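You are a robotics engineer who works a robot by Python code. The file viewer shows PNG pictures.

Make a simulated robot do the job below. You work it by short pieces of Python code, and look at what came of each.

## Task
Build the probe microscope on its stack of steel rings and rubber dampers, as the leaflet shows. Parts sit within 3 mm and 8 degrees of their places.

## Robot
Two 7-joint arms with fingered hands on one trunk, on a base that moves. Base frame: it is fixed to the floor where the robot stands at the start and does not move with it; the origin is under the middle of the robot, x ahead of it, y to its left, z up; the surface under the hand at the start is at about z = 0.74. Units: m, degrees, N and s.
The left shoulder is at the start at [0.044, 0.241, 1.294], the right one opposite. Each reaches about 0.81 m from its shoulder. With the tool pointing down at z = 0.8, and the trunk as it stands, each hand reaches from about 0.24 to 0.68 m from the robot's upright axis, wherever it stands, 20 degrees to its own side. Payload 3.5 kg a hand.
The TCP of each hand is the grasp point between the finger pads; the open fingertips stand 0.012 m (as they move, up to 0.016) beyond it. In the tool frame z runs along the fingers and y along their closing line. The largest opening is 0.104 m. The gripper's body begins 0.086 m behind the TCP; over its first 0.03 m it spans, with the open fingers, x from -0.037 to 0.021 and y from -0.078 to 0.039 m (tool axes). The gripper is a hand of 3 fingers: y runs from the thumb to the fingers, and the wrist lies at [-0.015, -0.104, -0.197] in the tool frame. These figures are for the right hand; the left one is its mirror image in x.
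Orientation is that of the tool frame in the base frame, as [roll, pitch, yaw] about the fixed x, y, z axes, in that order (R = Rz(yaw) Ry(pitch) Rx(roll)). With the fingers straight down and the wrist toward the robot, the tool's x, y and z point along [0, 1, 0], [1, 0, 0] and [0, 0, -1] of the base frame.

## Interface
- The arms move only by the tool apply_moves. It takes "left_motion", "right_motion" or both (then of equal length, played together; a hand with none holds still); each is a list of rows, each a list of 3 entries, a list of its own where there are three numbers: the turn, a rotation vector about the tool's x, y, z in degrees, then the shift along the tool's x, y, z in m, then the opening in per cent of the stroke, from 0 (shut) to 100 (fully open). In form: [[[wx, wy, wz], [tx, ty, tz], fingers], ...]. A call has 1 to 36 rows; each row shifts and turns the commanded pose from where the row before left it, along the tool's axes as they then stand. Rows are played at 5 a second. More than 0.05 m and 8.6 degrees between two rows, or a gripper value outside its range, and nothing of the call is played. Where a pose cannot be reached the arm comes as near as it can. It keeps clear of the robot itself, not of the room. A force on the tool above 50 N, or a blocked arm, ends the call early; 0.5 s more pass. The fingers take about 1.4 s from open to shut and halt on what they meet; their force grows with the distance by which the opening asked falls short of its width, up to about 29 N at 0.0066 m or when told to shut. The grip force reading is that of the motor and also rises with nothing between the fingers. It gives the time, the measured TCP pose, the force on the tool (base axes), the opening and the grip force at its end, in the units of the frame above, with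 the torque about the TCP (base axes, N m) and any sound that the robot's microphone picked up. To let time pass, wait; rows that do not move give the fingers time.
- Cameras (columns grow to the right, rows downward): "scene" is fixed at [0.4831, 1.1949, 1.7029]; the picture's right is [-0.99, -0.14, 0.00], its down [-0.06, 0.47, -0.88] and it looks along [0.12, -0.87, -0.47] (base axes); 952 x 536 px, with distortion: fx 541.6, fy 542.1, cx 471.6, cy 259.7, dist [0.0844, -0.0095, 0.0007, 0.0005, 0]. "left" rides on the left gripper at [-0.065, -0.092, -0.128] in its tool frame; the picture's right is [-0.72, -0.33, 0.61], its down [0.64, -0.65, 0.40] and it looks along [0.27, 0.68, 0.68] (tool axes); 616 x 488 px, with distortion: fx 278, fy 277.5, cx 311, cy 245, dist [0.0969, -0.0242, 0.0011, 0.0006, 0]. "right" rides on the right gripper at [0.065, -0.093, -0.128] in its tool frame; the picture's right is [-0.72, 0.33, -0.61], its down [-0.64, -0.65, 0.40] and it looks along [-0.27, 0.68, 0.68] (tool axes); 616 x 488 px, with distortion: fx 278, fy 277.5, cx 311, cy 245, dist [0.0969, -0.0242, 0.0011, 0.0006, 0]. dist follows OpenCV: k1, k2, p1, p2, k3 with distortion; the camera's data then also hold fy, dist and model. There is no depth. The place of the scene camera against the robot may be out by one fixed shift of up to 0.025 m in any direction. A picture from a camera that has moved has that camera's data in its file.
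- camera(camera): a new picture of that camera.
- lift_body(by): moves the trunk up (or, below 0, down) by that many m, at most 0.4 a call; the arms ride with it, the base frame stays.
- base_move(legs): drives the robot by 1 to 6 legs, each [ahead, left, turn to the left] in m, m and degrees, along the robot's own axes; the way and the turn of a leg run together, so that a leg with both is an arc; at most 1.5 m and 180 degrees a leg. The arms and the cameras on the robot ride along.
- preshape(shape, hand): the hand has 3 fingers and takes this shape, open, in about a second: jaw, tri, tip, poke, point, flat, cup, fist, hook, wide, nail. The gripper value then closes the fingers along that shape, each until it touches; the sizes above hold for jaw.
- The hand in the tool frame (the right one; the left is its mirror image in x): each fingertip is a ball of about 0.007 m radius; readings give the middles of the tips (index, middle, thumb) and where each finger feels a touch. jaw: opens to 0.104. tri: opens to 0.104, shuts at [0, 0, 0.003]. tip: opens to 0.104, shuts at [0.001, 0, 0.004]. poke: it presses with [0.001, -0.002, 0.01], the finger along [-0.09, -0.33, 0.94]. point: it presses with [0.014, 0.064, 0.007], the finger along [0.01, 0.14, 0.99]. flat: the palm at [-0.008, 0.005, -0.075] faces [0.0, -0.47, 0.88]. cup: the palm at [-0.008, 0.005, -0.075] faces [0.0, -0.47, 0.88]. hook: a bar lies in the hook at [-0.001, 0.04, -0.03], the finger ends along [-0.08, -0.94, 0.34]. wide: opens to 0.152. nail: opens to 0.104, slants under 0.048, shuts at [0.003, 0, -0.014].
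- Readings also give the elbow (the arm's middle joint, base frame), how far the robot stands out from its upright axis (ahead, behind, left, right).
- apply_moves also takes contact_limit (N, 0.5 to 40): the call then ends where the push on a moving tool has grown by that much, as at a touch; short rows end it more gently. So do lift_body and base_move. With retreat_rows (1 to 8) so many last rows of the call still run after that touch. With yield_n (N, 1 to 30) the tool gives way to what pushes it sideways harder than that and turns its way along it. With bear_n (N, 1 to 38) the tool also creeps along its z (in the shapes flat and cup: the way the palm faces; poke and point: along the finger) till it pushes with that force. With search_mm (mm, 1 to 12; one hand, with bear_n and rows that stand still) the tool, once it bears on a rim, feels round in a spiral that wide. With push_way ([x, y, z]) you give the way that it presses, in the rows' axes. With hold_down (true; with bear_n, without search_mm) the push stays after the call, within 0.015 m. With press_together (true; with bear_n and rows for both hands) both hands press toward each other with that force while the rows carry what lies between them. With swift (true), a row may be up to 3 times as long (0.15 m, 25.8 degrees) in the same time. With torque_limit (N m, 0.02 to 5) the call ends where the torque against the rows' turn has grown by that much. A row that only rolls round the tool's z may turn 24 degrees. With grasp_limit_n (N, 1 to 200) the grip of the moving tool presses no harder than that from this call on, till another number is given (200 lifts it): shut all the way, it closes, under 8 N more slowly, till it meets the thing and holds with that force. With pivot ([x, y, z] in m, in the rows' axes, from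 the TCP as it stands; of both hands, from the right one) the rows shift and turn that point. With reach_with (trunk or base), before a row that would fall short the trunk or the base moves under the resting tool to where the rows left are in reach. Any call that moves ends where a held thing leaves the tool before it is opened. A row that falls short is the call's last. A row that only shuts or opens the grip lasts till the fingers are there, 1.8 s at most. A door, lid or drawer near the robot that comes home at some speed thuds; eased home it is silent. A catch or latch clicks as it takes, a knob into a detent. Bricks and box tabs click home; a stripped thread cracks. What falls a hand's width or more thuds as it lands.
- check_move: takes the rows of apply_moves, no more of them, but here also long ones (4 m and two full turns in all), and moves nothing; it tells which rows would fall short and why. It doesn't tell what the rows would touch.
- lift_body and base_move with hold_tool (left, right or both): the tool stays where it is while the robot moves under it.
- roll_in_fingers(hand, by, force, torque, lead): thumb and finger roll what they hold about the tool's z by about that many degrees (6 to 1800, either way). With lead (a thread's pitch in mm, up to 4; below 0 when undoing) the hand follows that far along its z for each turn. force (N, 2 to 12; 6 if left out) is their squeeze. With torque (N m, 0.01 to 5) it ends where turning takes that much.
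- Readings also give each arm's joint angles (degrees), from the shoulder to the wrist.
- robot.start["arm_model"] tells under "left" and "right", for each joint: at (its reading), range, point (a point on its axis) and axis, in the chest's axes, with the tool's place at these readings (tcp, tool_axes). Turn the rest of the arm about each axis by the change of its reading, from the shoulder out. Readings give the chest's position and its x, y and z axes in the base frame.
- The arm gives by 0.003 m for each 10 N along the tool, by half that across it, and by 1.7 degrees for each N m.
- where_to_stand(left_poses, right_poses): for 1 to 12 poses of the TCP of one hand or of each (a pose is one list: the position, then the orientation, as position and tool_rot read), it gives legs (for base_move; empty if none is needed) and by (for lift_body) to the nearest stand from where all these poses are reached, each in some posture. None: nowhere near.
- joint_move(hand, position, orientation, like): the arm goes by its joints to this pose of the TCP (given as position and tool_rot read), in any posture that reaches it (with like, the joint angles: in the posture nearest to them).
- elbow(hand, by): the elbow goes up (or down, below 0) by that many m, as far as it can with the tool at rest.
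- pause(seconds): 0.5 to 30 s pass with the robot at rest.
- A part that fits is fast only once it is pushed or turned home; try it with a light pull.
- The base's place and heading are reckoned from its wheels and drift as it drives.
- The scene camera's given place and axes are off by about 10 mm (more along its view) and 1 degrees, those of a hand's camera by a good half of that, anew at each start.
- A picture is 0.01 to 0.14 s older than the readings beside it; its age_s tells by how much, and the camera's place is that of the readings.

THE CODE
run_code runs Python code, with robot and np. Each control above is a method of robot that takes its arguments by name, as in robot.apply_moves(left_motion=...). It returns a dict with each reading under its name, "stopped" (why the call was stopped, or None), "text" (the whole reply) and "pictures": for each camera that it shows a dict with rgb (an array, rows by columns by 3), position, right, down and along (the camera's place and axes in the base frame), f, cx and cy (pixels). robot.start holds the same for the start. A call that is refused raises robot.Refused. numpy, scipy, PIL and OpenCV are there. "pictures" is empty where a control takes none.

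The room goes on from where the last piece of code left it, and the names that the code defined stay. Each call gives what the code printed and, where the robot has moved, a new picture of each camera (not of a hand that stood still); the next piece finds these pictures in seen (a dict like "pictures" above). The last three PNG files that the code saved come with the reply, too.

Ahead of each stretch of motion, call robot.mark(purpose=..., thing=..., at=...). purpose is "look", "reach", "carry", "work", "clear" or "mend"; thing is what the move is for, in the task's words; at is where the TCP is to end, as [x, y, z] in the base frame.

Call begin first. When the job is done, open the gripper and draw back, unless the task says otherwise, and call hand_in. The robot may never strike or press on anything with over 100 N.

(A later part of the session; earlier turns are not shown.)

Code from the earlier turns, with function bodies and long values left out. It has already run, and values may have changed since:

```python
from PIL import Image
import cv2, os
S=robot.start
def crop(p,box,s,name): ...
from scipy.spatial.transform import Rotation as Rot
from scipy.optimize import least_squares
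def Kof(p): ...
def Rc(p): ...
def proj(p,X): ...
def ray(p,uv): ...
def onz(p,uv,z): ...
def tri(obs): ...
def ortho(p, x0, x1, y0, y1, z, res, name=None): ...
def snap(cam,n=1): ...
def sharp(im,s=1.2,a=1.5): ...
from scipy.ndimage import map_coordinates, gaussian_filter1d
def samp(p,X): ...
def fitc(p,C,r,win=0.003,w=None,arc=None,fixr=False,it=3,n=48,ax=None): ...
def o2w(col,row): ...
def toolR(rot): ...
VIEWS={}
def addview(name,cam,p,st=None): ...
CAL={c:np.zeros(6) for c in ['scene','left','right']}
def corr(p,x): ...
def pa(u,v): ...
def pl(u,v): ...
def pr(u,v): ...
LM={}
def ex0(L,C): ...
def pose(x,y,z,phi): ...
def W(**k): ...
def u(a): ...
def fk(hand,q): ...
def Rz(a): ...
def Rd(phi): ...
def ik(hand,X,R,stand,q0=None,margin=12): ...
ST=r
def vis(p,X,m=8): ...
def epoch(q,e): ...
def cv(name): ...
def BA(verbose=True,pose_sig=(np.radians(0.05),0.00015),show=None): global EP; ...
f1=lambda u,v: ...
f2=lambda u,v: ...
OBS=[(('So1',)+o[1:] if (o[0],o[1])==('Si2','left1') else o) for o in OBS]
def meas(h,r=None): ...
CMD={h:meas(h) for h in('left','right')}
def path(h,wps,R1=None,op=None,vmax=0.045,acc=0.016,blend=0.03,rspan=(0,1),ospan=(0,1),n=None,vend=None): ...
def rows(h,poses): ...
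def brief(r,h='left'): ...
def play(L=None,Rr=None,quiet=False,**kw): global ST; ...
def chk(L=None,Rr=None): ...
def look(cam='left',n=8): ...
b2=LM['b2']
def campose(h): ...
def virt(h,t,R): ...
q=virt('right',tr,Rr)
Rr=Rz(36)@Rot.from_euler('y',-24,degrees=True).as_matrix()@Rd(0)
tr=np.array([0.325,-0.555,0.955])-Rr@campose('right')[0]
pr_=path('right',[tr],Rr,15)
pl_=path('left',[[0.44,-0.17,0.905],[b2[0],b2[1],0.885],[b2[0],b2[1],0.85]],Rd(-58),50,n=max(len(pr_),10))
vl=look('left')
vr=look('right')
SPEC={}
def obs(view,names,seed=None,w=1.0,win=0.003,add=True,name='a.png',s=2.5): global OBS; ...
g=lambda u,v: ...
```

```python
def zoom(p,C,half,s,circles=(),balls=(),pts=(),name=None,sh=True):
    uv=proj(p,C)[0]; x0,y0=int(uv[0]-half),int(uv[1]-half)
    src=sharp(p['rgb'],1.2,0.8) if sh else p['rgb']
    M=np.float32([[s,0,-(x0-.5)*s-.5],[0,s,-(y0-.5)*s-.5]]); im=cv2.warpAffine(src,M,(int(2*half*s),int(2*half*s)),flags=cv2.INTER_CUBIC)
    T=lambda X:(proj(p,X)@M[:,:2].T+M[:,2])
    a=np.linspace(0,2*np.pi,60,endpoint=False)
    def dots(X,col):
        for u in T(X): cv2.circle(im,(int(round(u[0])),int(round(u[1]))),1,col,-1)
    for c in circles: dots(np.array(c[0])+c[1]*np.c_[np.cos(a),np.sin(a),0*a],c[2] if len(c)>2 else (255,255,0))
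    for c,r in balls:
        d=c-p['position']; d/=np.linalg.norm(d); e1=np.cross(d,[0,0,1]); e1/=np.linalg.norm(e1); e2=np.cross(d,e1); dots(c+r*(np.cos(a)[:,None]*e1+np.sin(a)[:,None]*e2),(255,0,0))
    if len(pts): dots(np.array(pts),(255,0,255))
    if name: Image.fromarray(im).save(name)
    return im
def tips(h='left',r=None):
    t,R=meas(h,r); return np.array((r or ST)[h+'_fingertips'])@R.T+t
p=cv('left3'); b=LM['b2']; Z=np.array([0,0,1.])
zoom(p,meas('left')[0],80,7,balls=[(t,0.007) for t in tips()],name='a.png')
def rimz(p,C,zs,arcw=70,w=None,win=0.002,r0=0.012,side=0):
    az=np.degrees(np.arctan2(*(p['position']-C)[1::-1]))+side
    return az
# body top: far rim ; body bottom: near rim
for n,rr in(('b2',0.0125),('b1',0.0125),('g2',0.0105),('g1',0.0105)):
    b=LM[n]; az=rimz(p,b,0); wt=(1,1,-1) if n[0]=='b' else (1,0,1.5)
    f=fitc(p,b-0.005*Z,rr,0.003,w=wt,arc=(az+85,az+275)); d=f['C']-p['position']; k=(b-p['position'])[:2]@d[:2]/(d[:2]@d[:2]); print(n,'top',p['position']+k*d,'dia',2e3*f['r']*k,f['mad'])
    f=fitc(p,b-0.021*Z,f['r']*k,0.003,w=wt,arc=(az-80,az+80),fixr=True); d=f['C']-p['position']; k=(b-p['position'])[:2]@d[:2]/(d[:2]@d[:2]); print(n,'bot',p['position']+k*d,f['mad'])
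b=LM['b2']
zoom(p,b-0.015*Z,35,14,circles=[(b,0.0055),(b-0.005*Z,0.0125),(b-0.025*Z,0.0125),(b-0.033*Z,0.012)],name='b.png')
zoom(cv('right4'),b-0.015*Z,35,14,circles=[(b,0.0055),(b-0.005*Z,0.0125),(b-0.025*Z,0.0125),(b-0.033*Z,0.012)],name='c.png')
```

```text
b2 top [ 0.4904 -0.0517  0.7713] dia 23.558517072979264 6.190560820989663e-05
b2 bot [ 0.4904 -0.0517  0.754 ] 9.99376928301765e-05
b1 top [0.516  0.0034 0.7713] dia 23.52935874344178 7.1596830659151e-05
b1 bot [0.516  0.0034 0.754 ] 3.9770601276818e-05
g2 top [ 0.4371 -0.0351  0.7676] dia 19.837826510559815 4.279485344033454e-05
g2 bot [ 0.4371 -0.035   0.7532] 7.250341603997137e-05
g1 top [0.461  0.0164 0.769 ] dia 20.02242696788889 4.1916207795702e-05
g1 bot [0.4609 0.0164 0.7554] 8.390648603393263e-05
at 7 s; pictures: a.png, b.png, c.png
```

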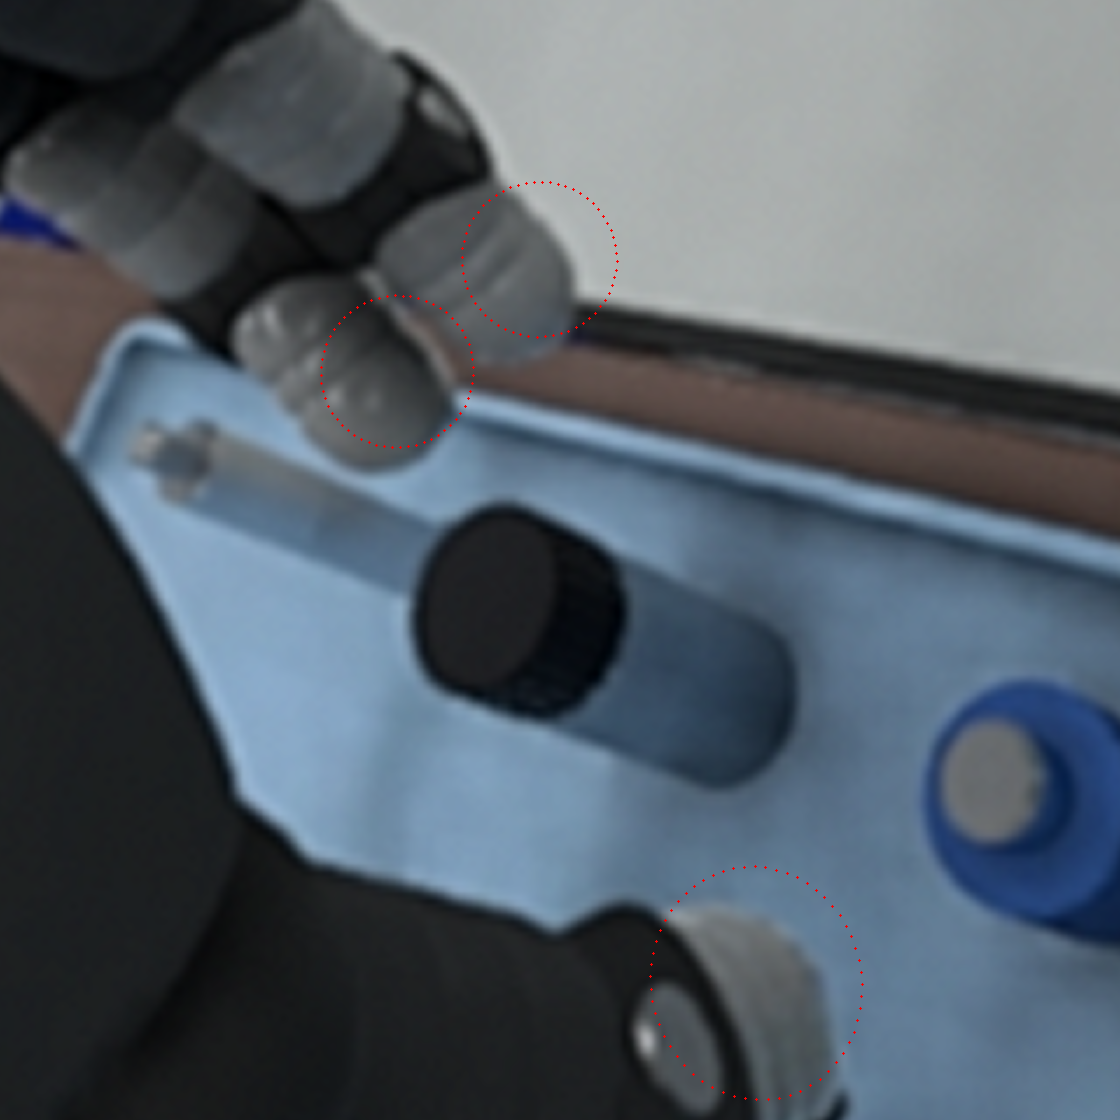

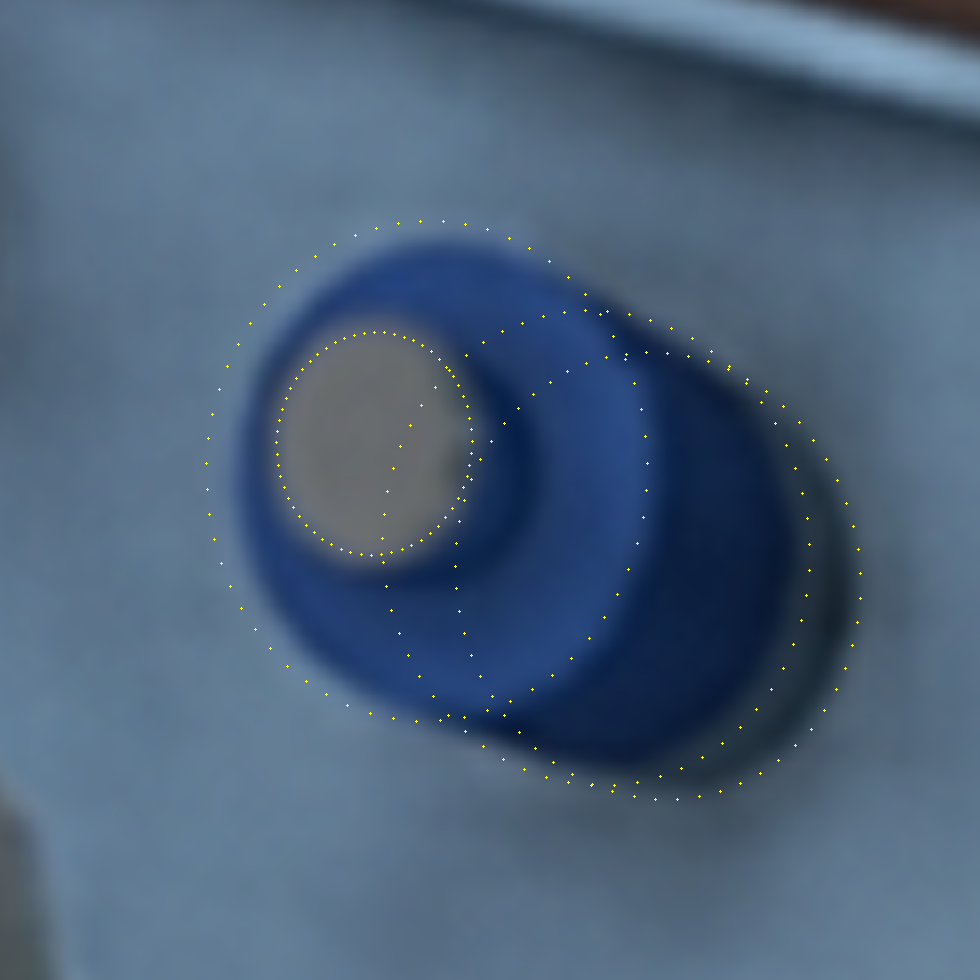

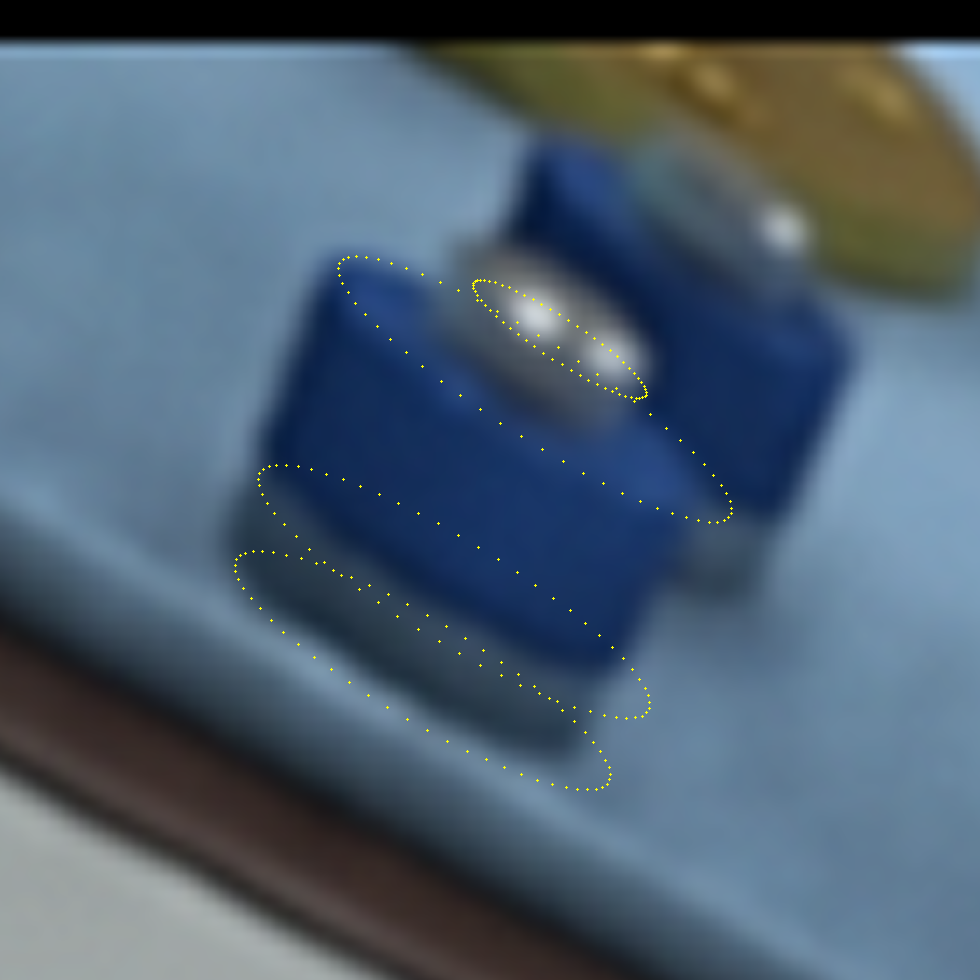

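```python
def tipsv(v,st): 
    V=VIEWS[v]; return np.array(st[V['cam']+'_fingertips'])@V['R'].T+V['t']
def cvn(v): return corr(VIEWS[v]['p'],CAL[VIEWS[v]['cam']])
a=zoom(cvn('left1'),VIEWS['left1']['t']-0.01*VIEWS['left1']['R'][:,1],160,4,balls=[(t,0.007) for t in tipsv('left1',S)])
b_=zoom(cvn('right1'),VIEWS['right1']['t']-0.01*VIEWS['right1']['R'][:,1],160,4,balls=[(t,0.007) for t in tipsv('right1',S)])
Image.fromarray(a).save('a.png'); Image.fromarray(b_[:,::-1]).save('b.png')
zoom(cvn('right4'),VIEWS['right4']['t'],60,9,balls=[(t,0.007) for t in tipsv('right4',ST)],name='c.png');
```

```text
at 7 s; pictures: a.png, b.png, c.png
```

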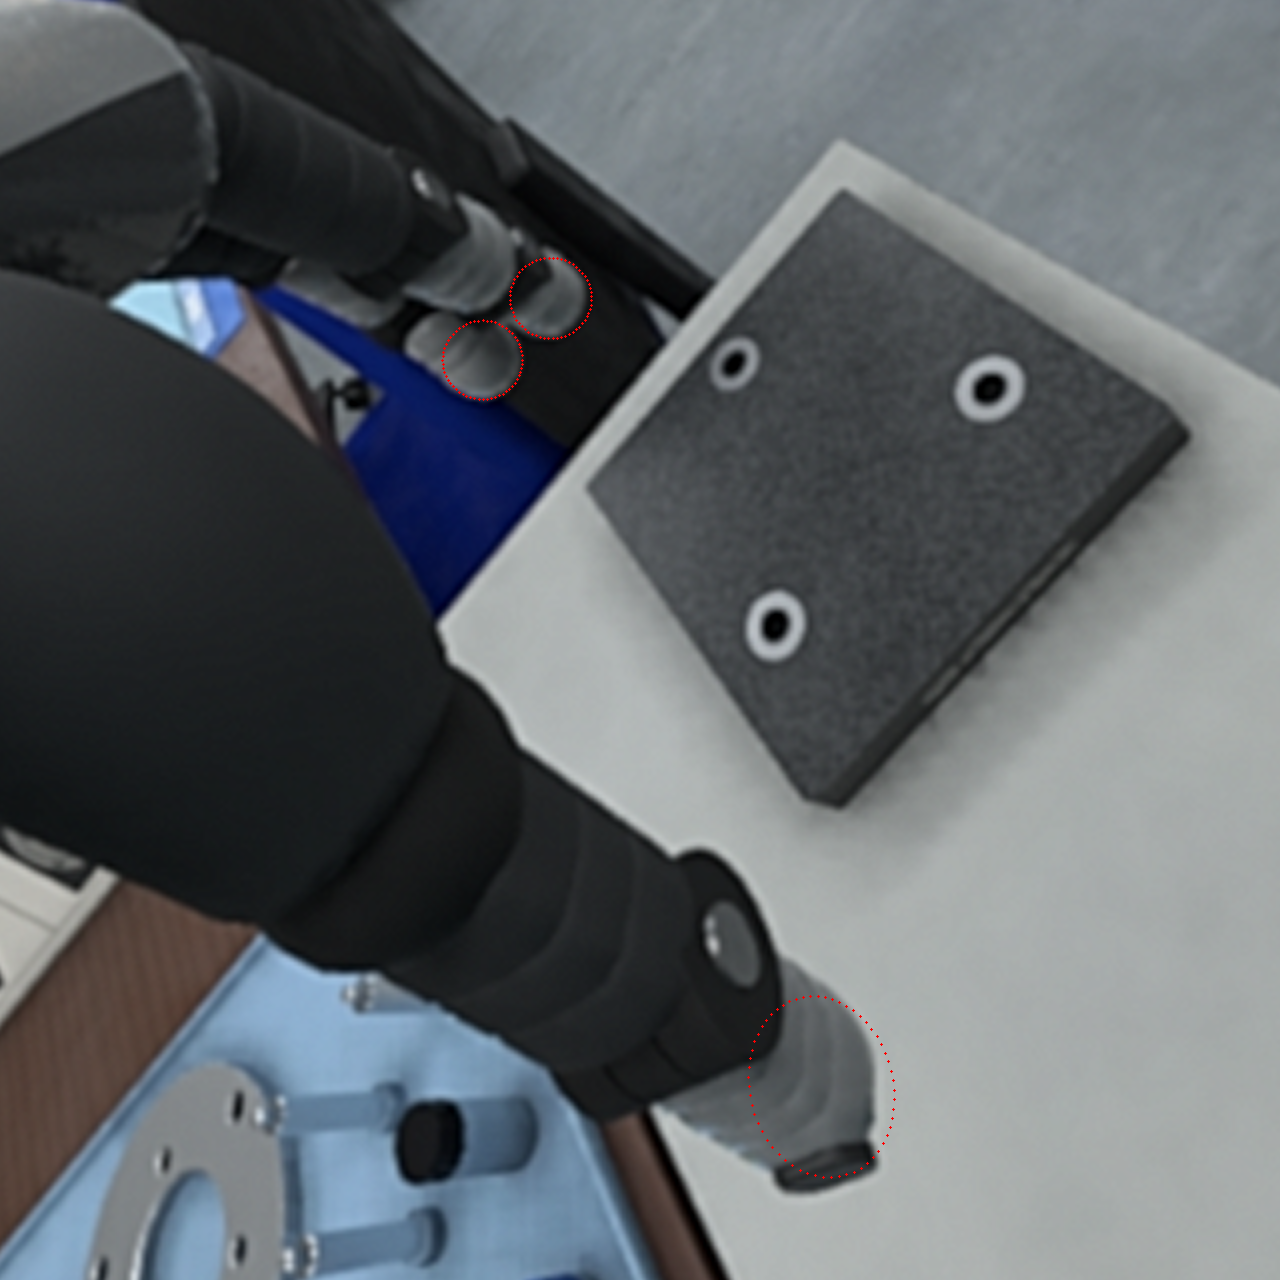

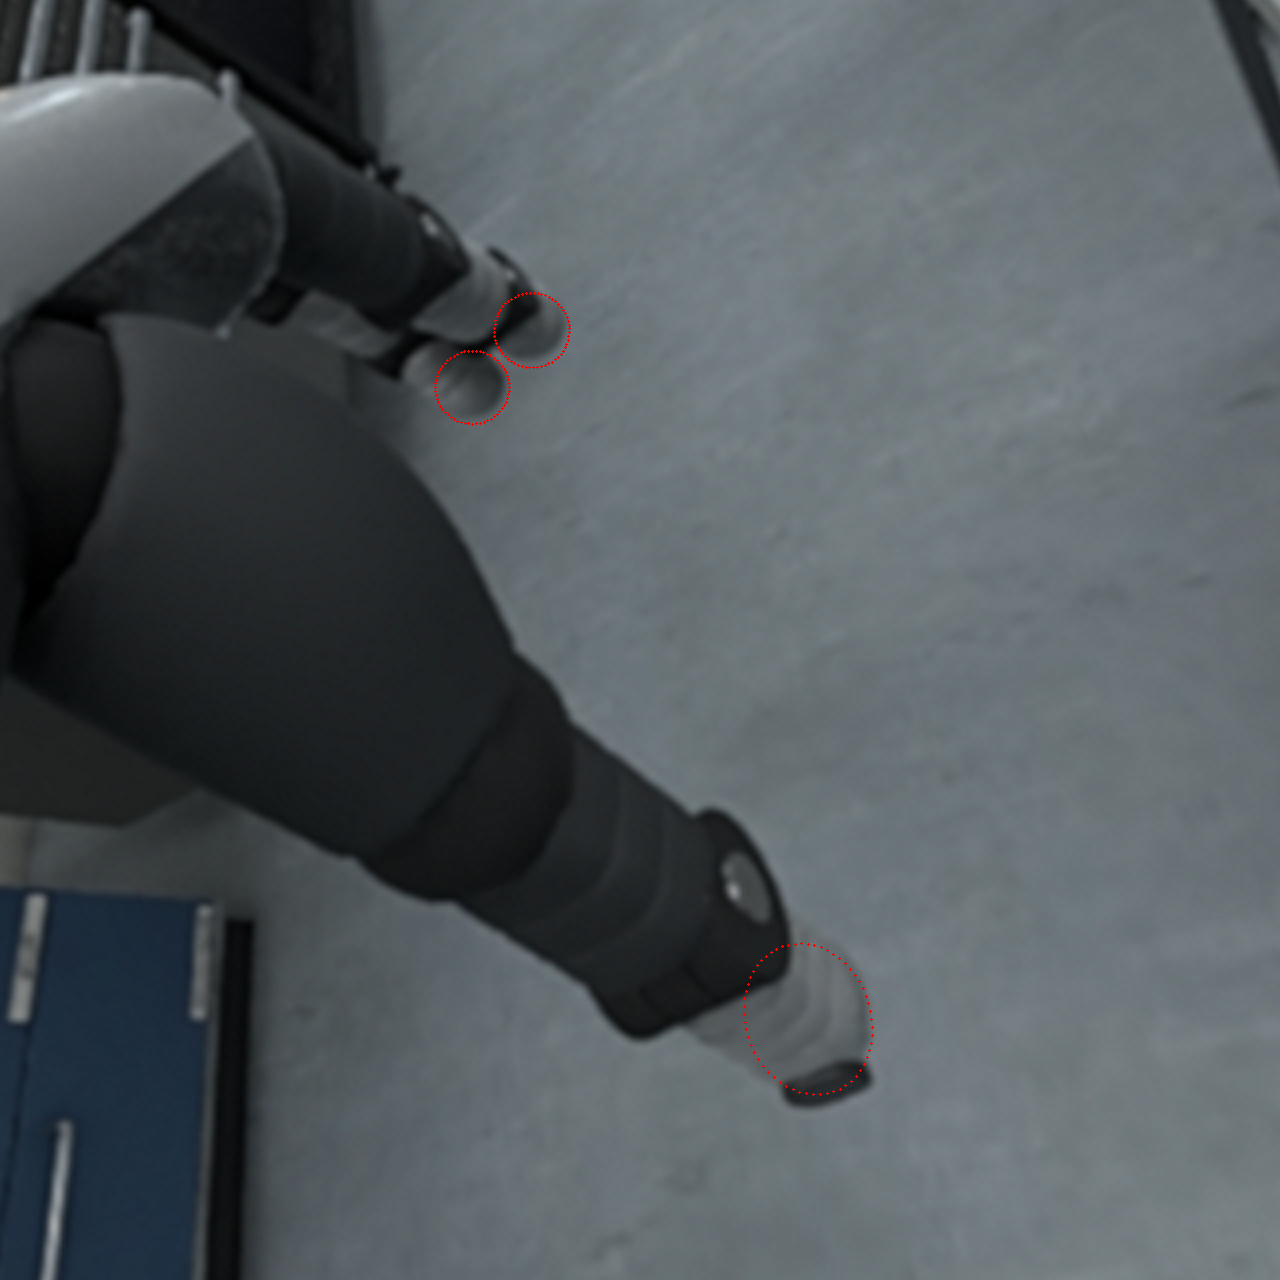

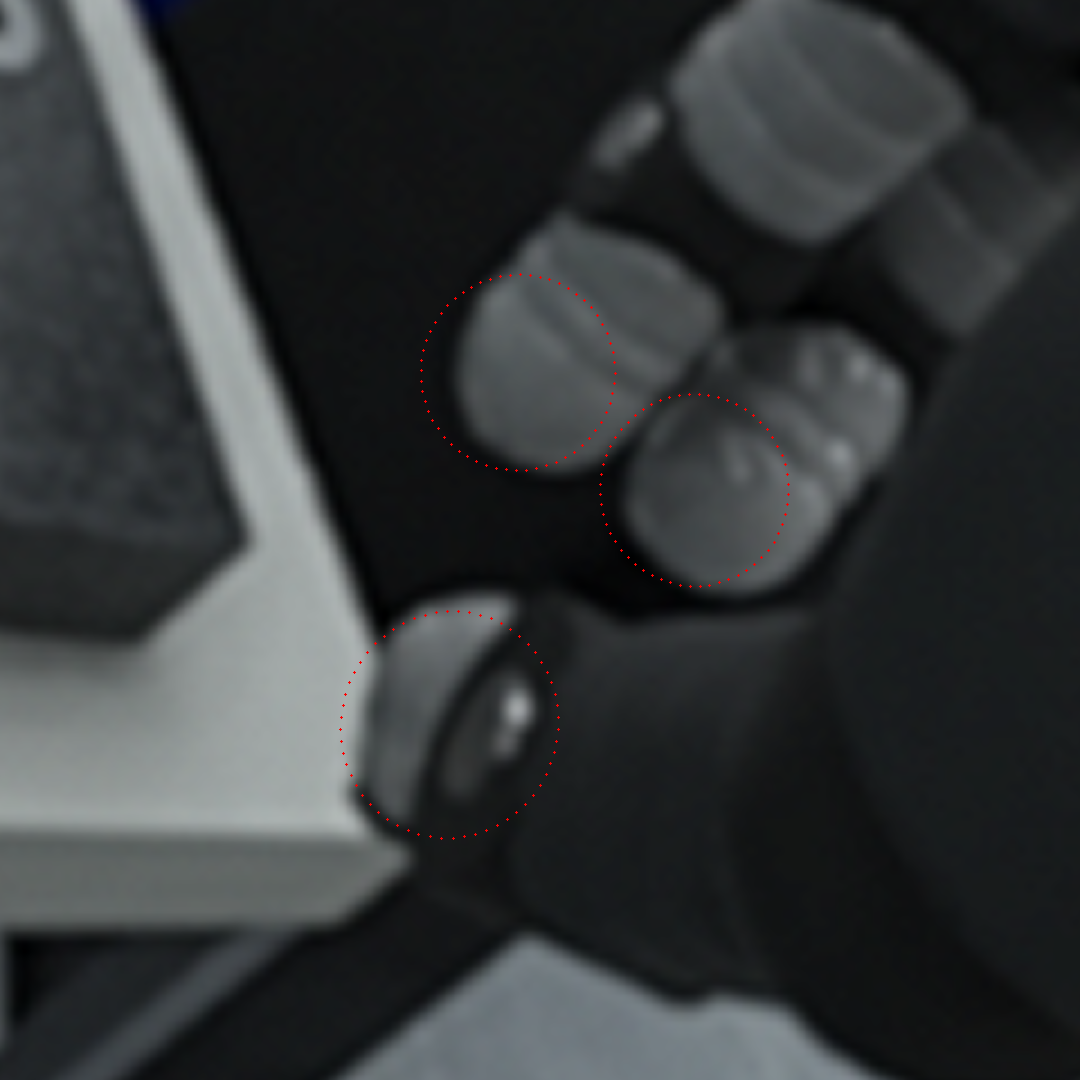

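```python
def sync(h='left'): CMD[h]=meas(h)
def go(wps,R=None,op=None,h='left',pk={},**kw):
    ps=path(h,wps,R,op,**pk)
    return play(ps,**kw) if h=='left' else play(None,ps,**kw)
def mark(p,t,at): robot.mark(purpose=p,thing=t,at=[float(x) for x in at])
def tcp_for(C,z,R,off=(0.0025,0.001)):
    t=np.array([C[0],C[1],z])-R@np.array([off[0],off[1],0]); t[2]=z; return t
sync('left'); sync('right'); RP=Rd(-58)
t=tcp_for(LM['b2'],0.767,RP); mark('reach','blue damper',t)
r=go([[t[0],t[1],0.81],t],RP,44,pk=dict(vmax=0.03,acc=0.012))
v=look(); p=cv(v); b=LM['b2']
zoom(p,b-0.012*Z,70,8,circles=[(b,0.0058),(b-0.0067*Z,0.012),(b-0.024*Z,0.012)],balls=[(t,0.007) for t in tips()],name='a.png');
```

```text
t=8.6 left stop=None pos=[ 0.4885 -0.051   0.7665] rot=[179.9, -0.1, 32.2] err=[ 0.7  1.1 -0.5] [-0.  -0.1  0.2] F=[-0.3, 0.0, -0.2] M=[-0.01, 0.03, 0.02] open=0.0462 grip=0.0
   tips [[-0.0061, 0.0307, 0.0035], [0.011, 0.0302, 0.0038], [-0.0002, -0.0297, 0.0026]] q [-8.6, 25.5, 20.8, 117.3, 50.2, -74.3, -32.3] elb [0.1908, 0.1489, 0.9099]
   > left joints allow a turn about the tool's z of: [190.0, -60.0]
at 9 s; pictures: scene, left, a.png
```

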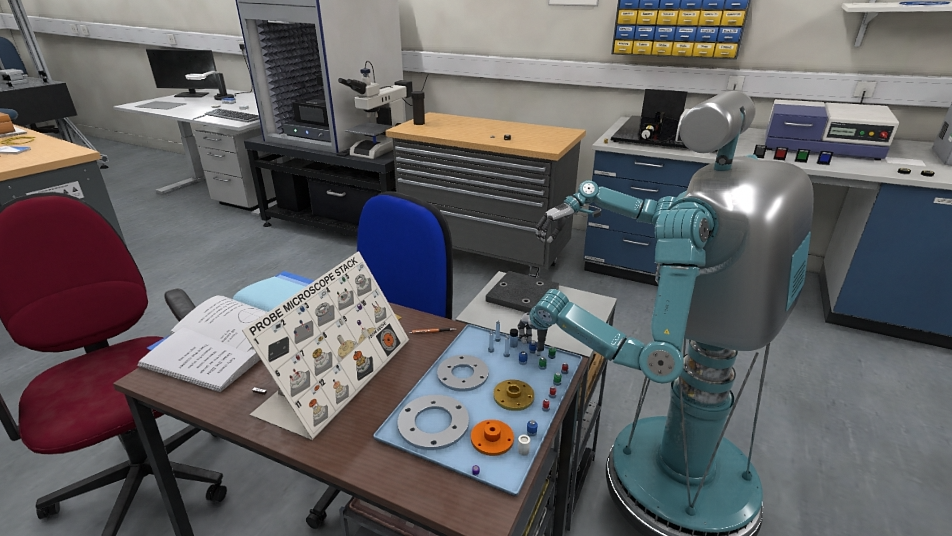

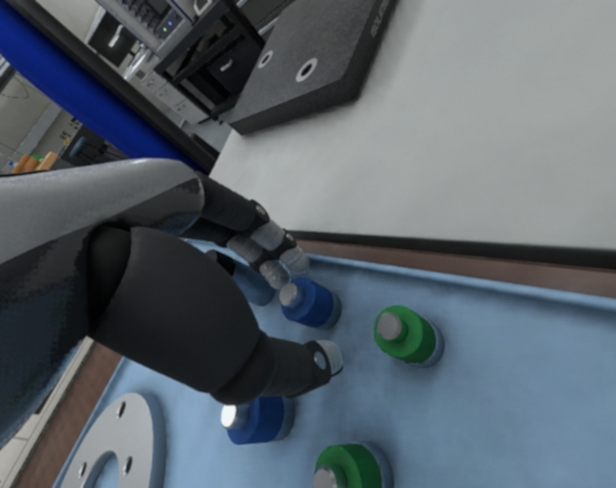

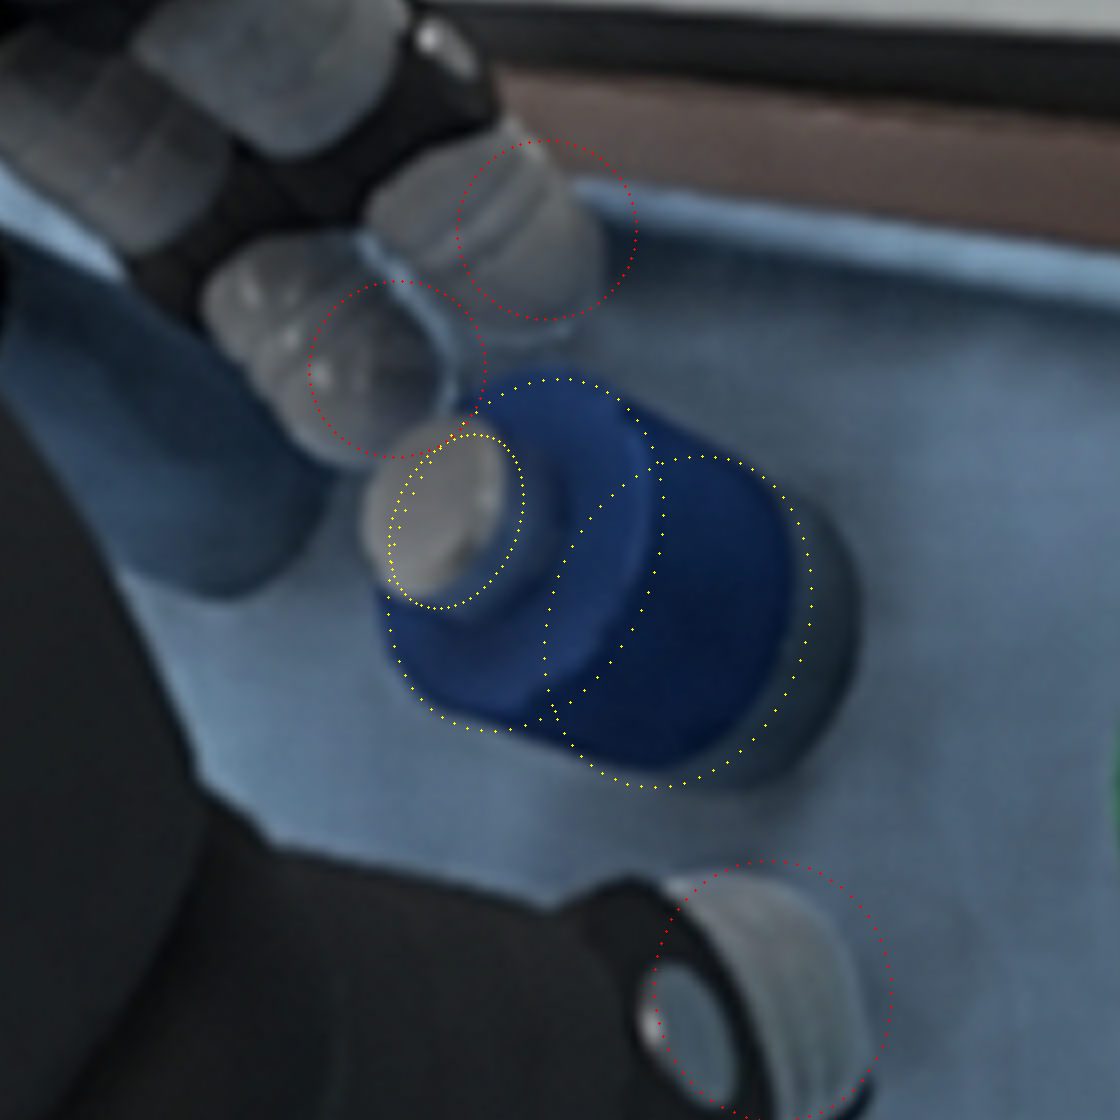

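```python
def grip(op,n=1,**kw):
    p,R=CMD['left']; return play([(p,R,op)]*n,**kw)
v_pre=v
r=grip(0,grasp_limit_n=12)
v=look(); p=cv(v)
zoom(p,b-0.012*Z,70,8,circles=[(b,0.0058),(b-0.0067*Z,0.012),(b-0.024*Z,0.012)],balls=[(t,0.007) for t in tips()],name='a.png');
```

```text
t=10.3 left stop=None pos=[ 0.4887 -0.0507  0.7666] rot=[179.9, -0.1, 32.2] err=[ 0.9  1.4 -0.4] [-0.  -0.1  0.2] F=[0.1, 0.1, -0.2] M=[0.0, -0.02, 0.0] open=0.0165 grip=6.3
   tips [[-0.0062, 0.0169, 0.0037], [0.0108, 0.0114, 0.0042], [0.0, -0.0167, 0.003]] q [-8.6, 25.5, 20.9, 117.3, 50.2, -74.3, -32.4] elb [0.1908, 0.1489, 0.9099]
   > left_mean force: [0.16, -0.07, -0.04]
   > left_touch: [[-0.0049, 0.0123, 0.0036], [0.0056, 0.0083, 0.0045], [-0.0018, -0.0118, 0.0028]]
   > left joints allow a turn about the tool's z of: [190.0, -60.0]
at 10 s; pictures: scene, left, a.png
```

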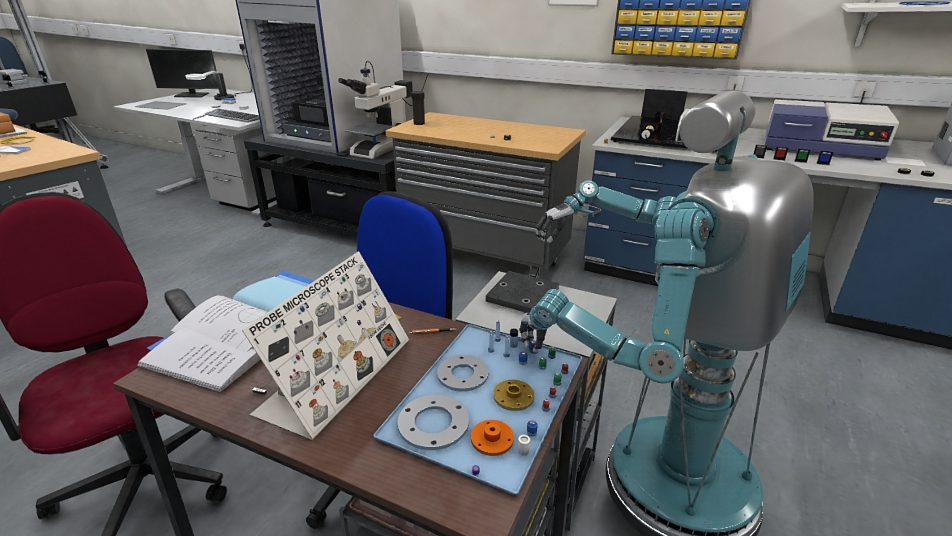

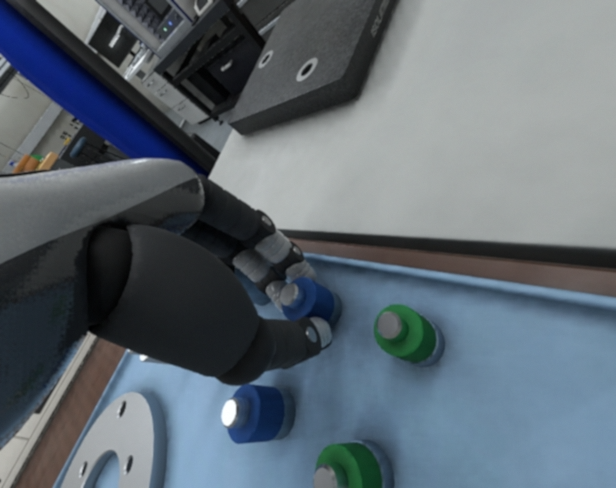

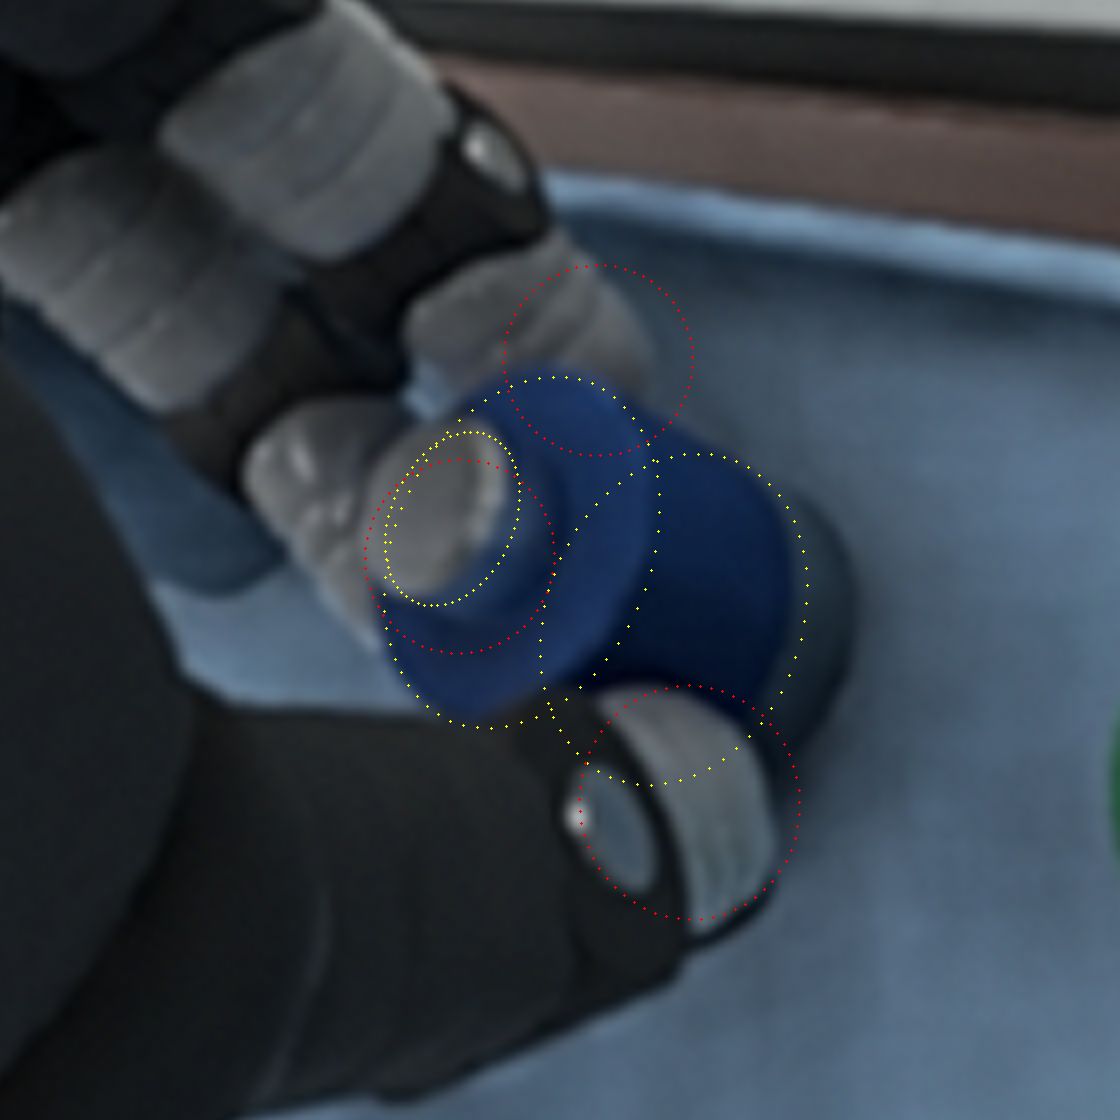

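```python
def hue_ok(c,kind):
    R,G,B=c[...,0],c[...,1],c[...,2]
    if kind=='b': return (B>2.0*R+4)&(B>1.45*G)
    if kind=='g': return (G>1.5*R)&(G>1.25*B)
    if kind=='r': return (R>1.8*G)&(R>1.8*B)
    if kind=='y': return (R>1.5*B)&(G>1.3*B)
    if kind=='o': return (R>1.6*G)&(R>2.5*B)
    if kind=='v': return (B>1.4*G)&(R>1.1*G)
    return np.ones(R.shape,bool)
def basis(a):
    e1=np.cross([0,1.,0],a); e1/=np.linalg.norm(e1); return e1,np.cross(a,e1)
def cyl_edges(p,C,a,r,z0,z1,top='far',bot=True,sides=True,n=14):
    """returns local (r,angle,z) samples + tangent type"""
    e1,e2=basis(a); d=p['position']-C; rho=np.hypot(d@e1,d@e2); az=np.arctan2(d@e2,d@e1); hw=np.arccos(min(r/rho,0.99)); out=[]
    above=d@a>z1
    if top: out+=[(r,t,z1,0) for t in (az+np.linspace(hw,2*np.pi-hw,n+2)[1:-1] if above else az+np.linspace(-hw,hw,n+2)[1:-1])]
    if top=='all' and above: out+=[(r,t,z1,0) for t in az+np.linspace(-hw,hw,n+2)[1:-1]]
    if bot: out+=[(r,t,z0,0) for t in az+np.linspace(-hw,hw,n+2)[1:-1]]
    if sides: out+=[(r,az+s*hw,z,1) for s in(-1,1) for z in np.linspace(z0,z1,(sides if sides is not True else 5)+2)[1:-1]]
    return out
def loc2w(E,C,a,dr=0):
    E=np.array(E); e1,e2=basis(a); U=np.cos(E[:,1:2])*e1+np.sin(E[:,1:2])*e2
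    X=C+U*(E[:,:1]+dr)+E[:,2:3]*a; T=np.where(E[:,3:4]>0,a,np.cross(a,U)); return X,T,U
def edge1d(p,uv,nrm,win):
    im=p.setdefault('_f',p['rgb'].astype(np.float32)); s=np.arange(-win-3,win+3.01,0.2); Q=uv[:,None,:]+nrm[:,None,:]*s[None,:,None]
    v=np.stack([map_coordinates(im[...,c],[Q[...,1],Q[...,0]],order=1,mode='nearest') for c in range(3)],-1)
    m=np.linalg.norm(gaussian_filter1d(v,3,axis=1,order=1),axis=2)*5; mm=m*(np.abs(s)<=win)*np.exp(-0.5*(s/(1.2*win))**2)
    j=mm.argmax(1); i=np.arange(len(uv))
    for _ in range(3): j=np.clip(j+np.where(m[i,np.minimum(j+1,len(s)-1)]>m[i,j],1,np.where(m[i,j-1]>m[i,j],-1,0)),1,len(s)-2)
    y0,y1,y2=m[i,j-1],m[i,j],m[i,j+1]; off=s[j]+0.2*np.clip(0.5*(y0-y2)/np.minimum(y0-2*y1+y2,-1e-6),-1,1)
    ok=(y1>=y0)&(y1>=y2)&(y1>3)&(np.abs(off)<=win)&(uv[:,0]>3)&(uv[:,1]>3)&(uv[:,0]<im.shape[1]-4)&(uv[:,1]<im.shape[0]-4)
    return off,ok,v[i,np.clip(j-9,0,len(s)-1)],v[i,np.clip(j+9,0,len(s)-1)]
def fitpart(ps,C,model,a=None,kind=None,sigC=(5,5,5),sigA=0.0,sigR=0.0,wins=(4,3,2,1.5),keep=None,show=None,half=40,s=12):
    C0=np.array(C,float); a0=Z.copy() if a is None else np.array(a,float); x=np.zeros(6)
    sg=np.r_[np.array(sigC)*1e-3,[np.radians(sigA)]*2,sigR*1e-3]+1e-7
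    def st(x): 
        aa=a0+[x[3],x[4],0]; return C0+x[:3],aa/np.linalg.norm(aa)
    for win in wins:
        C,a=st(x); D=[]
        for p in ps:
            E=np.array(model(p,C,a)); X,T,U=loc2w(E,C,a,x[5]); uv=proj(p,X); t=proj(p,X+T*1e-4)-uv; t/=np.linalg.norm(t,axis=1)[:,None]; nr=np.c_[-t[:,1],t[:,0]]
            nr*=np.sign(((proj(p,X+U*1e-4)-uv)*nr).sum(1)+1e-12)[:,None]
            off,ok,ci,co=edge1d(p,uv,nr,win)
            if kind: ok&=hue_ok(ci,kind)
            if keep: ok&=keep(p,X,uv,ci,co)
            D.append((p,E[ok],(uv+nr*off[:,None])[ok],nr[ok]))
        def f(x):
            C,a=st(x); r=[((proj(p,loc2w(E,C,a,x[5])[0])-m)*nr).sum(1)/0.25 for p,E,m,nr in D if len(E)]
            r=np.concatenate(r); return np.r_[r/np.sqrt(np.sqrt(1+(r/(win*0.8))**2)*np.sqrt(1+(r/(win*2))**2)),x/sg]
        o=least_squares(f,x,x_scale=np.r_[[1e-3]*3,.02,.02,1e-3]); x=o.x
    C,a=st(x); sd=np.sqrt(np.diag(np.linalg.inv(o.jac.T@o.jac)))
    if show:
        ims=[zoom(p,C,half,s,pts=()) for p in ps]
        for im,(p,E,m,nr) in zip(ims,D):
            uv=proj(p,C)[0]; x0,y0=int(uv[0]-half),int(uv[1]-half); T=lambda u:tuple(int(round(k)) for k in (u-[x0-.5,y0-.5])*s-.5)
            for u in proj(p,loc2w(np.array(model(p,C,a)),C,a,x[5])[0]): cv2.circle(im,T(u),2,(255,255,0),-1)
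            for u in m: cv2.circle(im,T(u),2,(255,0,255),-1)
        Image.fromarray(np.hstack(ims)).save(show)
    return dict(C=C,a=a,dr=x[5],n=[len(d[1]) for d in D],mad=float(np.median(np.abs(o.fun[:-6]))*0.25),sd=(sd[:3]*1e3).round(2),sda=np.degrees(sd[3:5]).round(1),tilt=np.degrees(a[:2]).round(1))
DIM={'b':(0.012,0.018),'g':(0.010,0.016),'r':(0.008,0.014)}
def dmodel(k):
    r,h=DIM[k]; return lambda p,C,a:cyl_edges(p,C,a,r,-h,0,top='all')
def pr(f,l=''): print(l,f['C'],'tilt',f['tilt'],'dr',round(f['dr']*1e3,2),'n',f['n'],'mad',round(f['mad'],2),'sd',f['sd'],f['sda'])
for n,dz in(('b2',0.006),('b1',0.006),('g2',0.007),('g1',0.007)):
    pr(fitpart([cv('left3'),cv(v_pre)],LM[n]-dz*Z,dmodel(n[0]),kind=n[0],sigR=0.5,show={'b2':'a.png','g2':'b.png'}.get(n),half=32),n)
obs(v_pre,['P1','P3','So2','Si1','Si3'],name='c.png')
```

```text
b2 [ 0.4884 -0.0512  0.7749] tilt [-0. -0.] dr -0.35 n [45, 38] mad 0.27 sd [0.18 0.08 0.24] [0. 0.]
b1 [0.5142 0.0029 0.7742] tilt [-0. -0.] dr -0.54 n [45, 27] mad 0.25 sd [0.18 0.04 0.2 ] [0. 0.]
g2 [ 0.4353 -0.0344  0.775 ] tilt [-0. -0.] dr -0.39 n [50, 42] mad 0.25 sd [0.09 0.05 0.27] [0. 0.]
g1 [0.4599 0.0157 0.7725] tilt [-0. -0.] dr -0.25 n [44, 18] mad 0.29 sd [0.13 0.06 0.3 ] [0. 0.]
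P1 left5 [ 0.528  -0.2898  0.7645] d [ 2.6 -4.3] dia 27.17 mad 0.22 48
P3 left5 [ 0.6098 -0.3827  0.7644] d [ 1.7 -3.1] dia 25.94 mad 0.27 30
So2 left5 [0.6884 0.0205 0.7532] d [ 2.7 -0. ] dia 9.48 mad 0.18 29
Si1 left5 [0.7155 0.0643 0.7532] d [3.  0.1] dia 7.09 mad 0.24 34
Si3 left5 [0.6463 0.0491 0.7532] d [3.2 0.7] dia 6.74 mad 0.17 41
at 10 s; pictures: a.png, b.png, c.png
```

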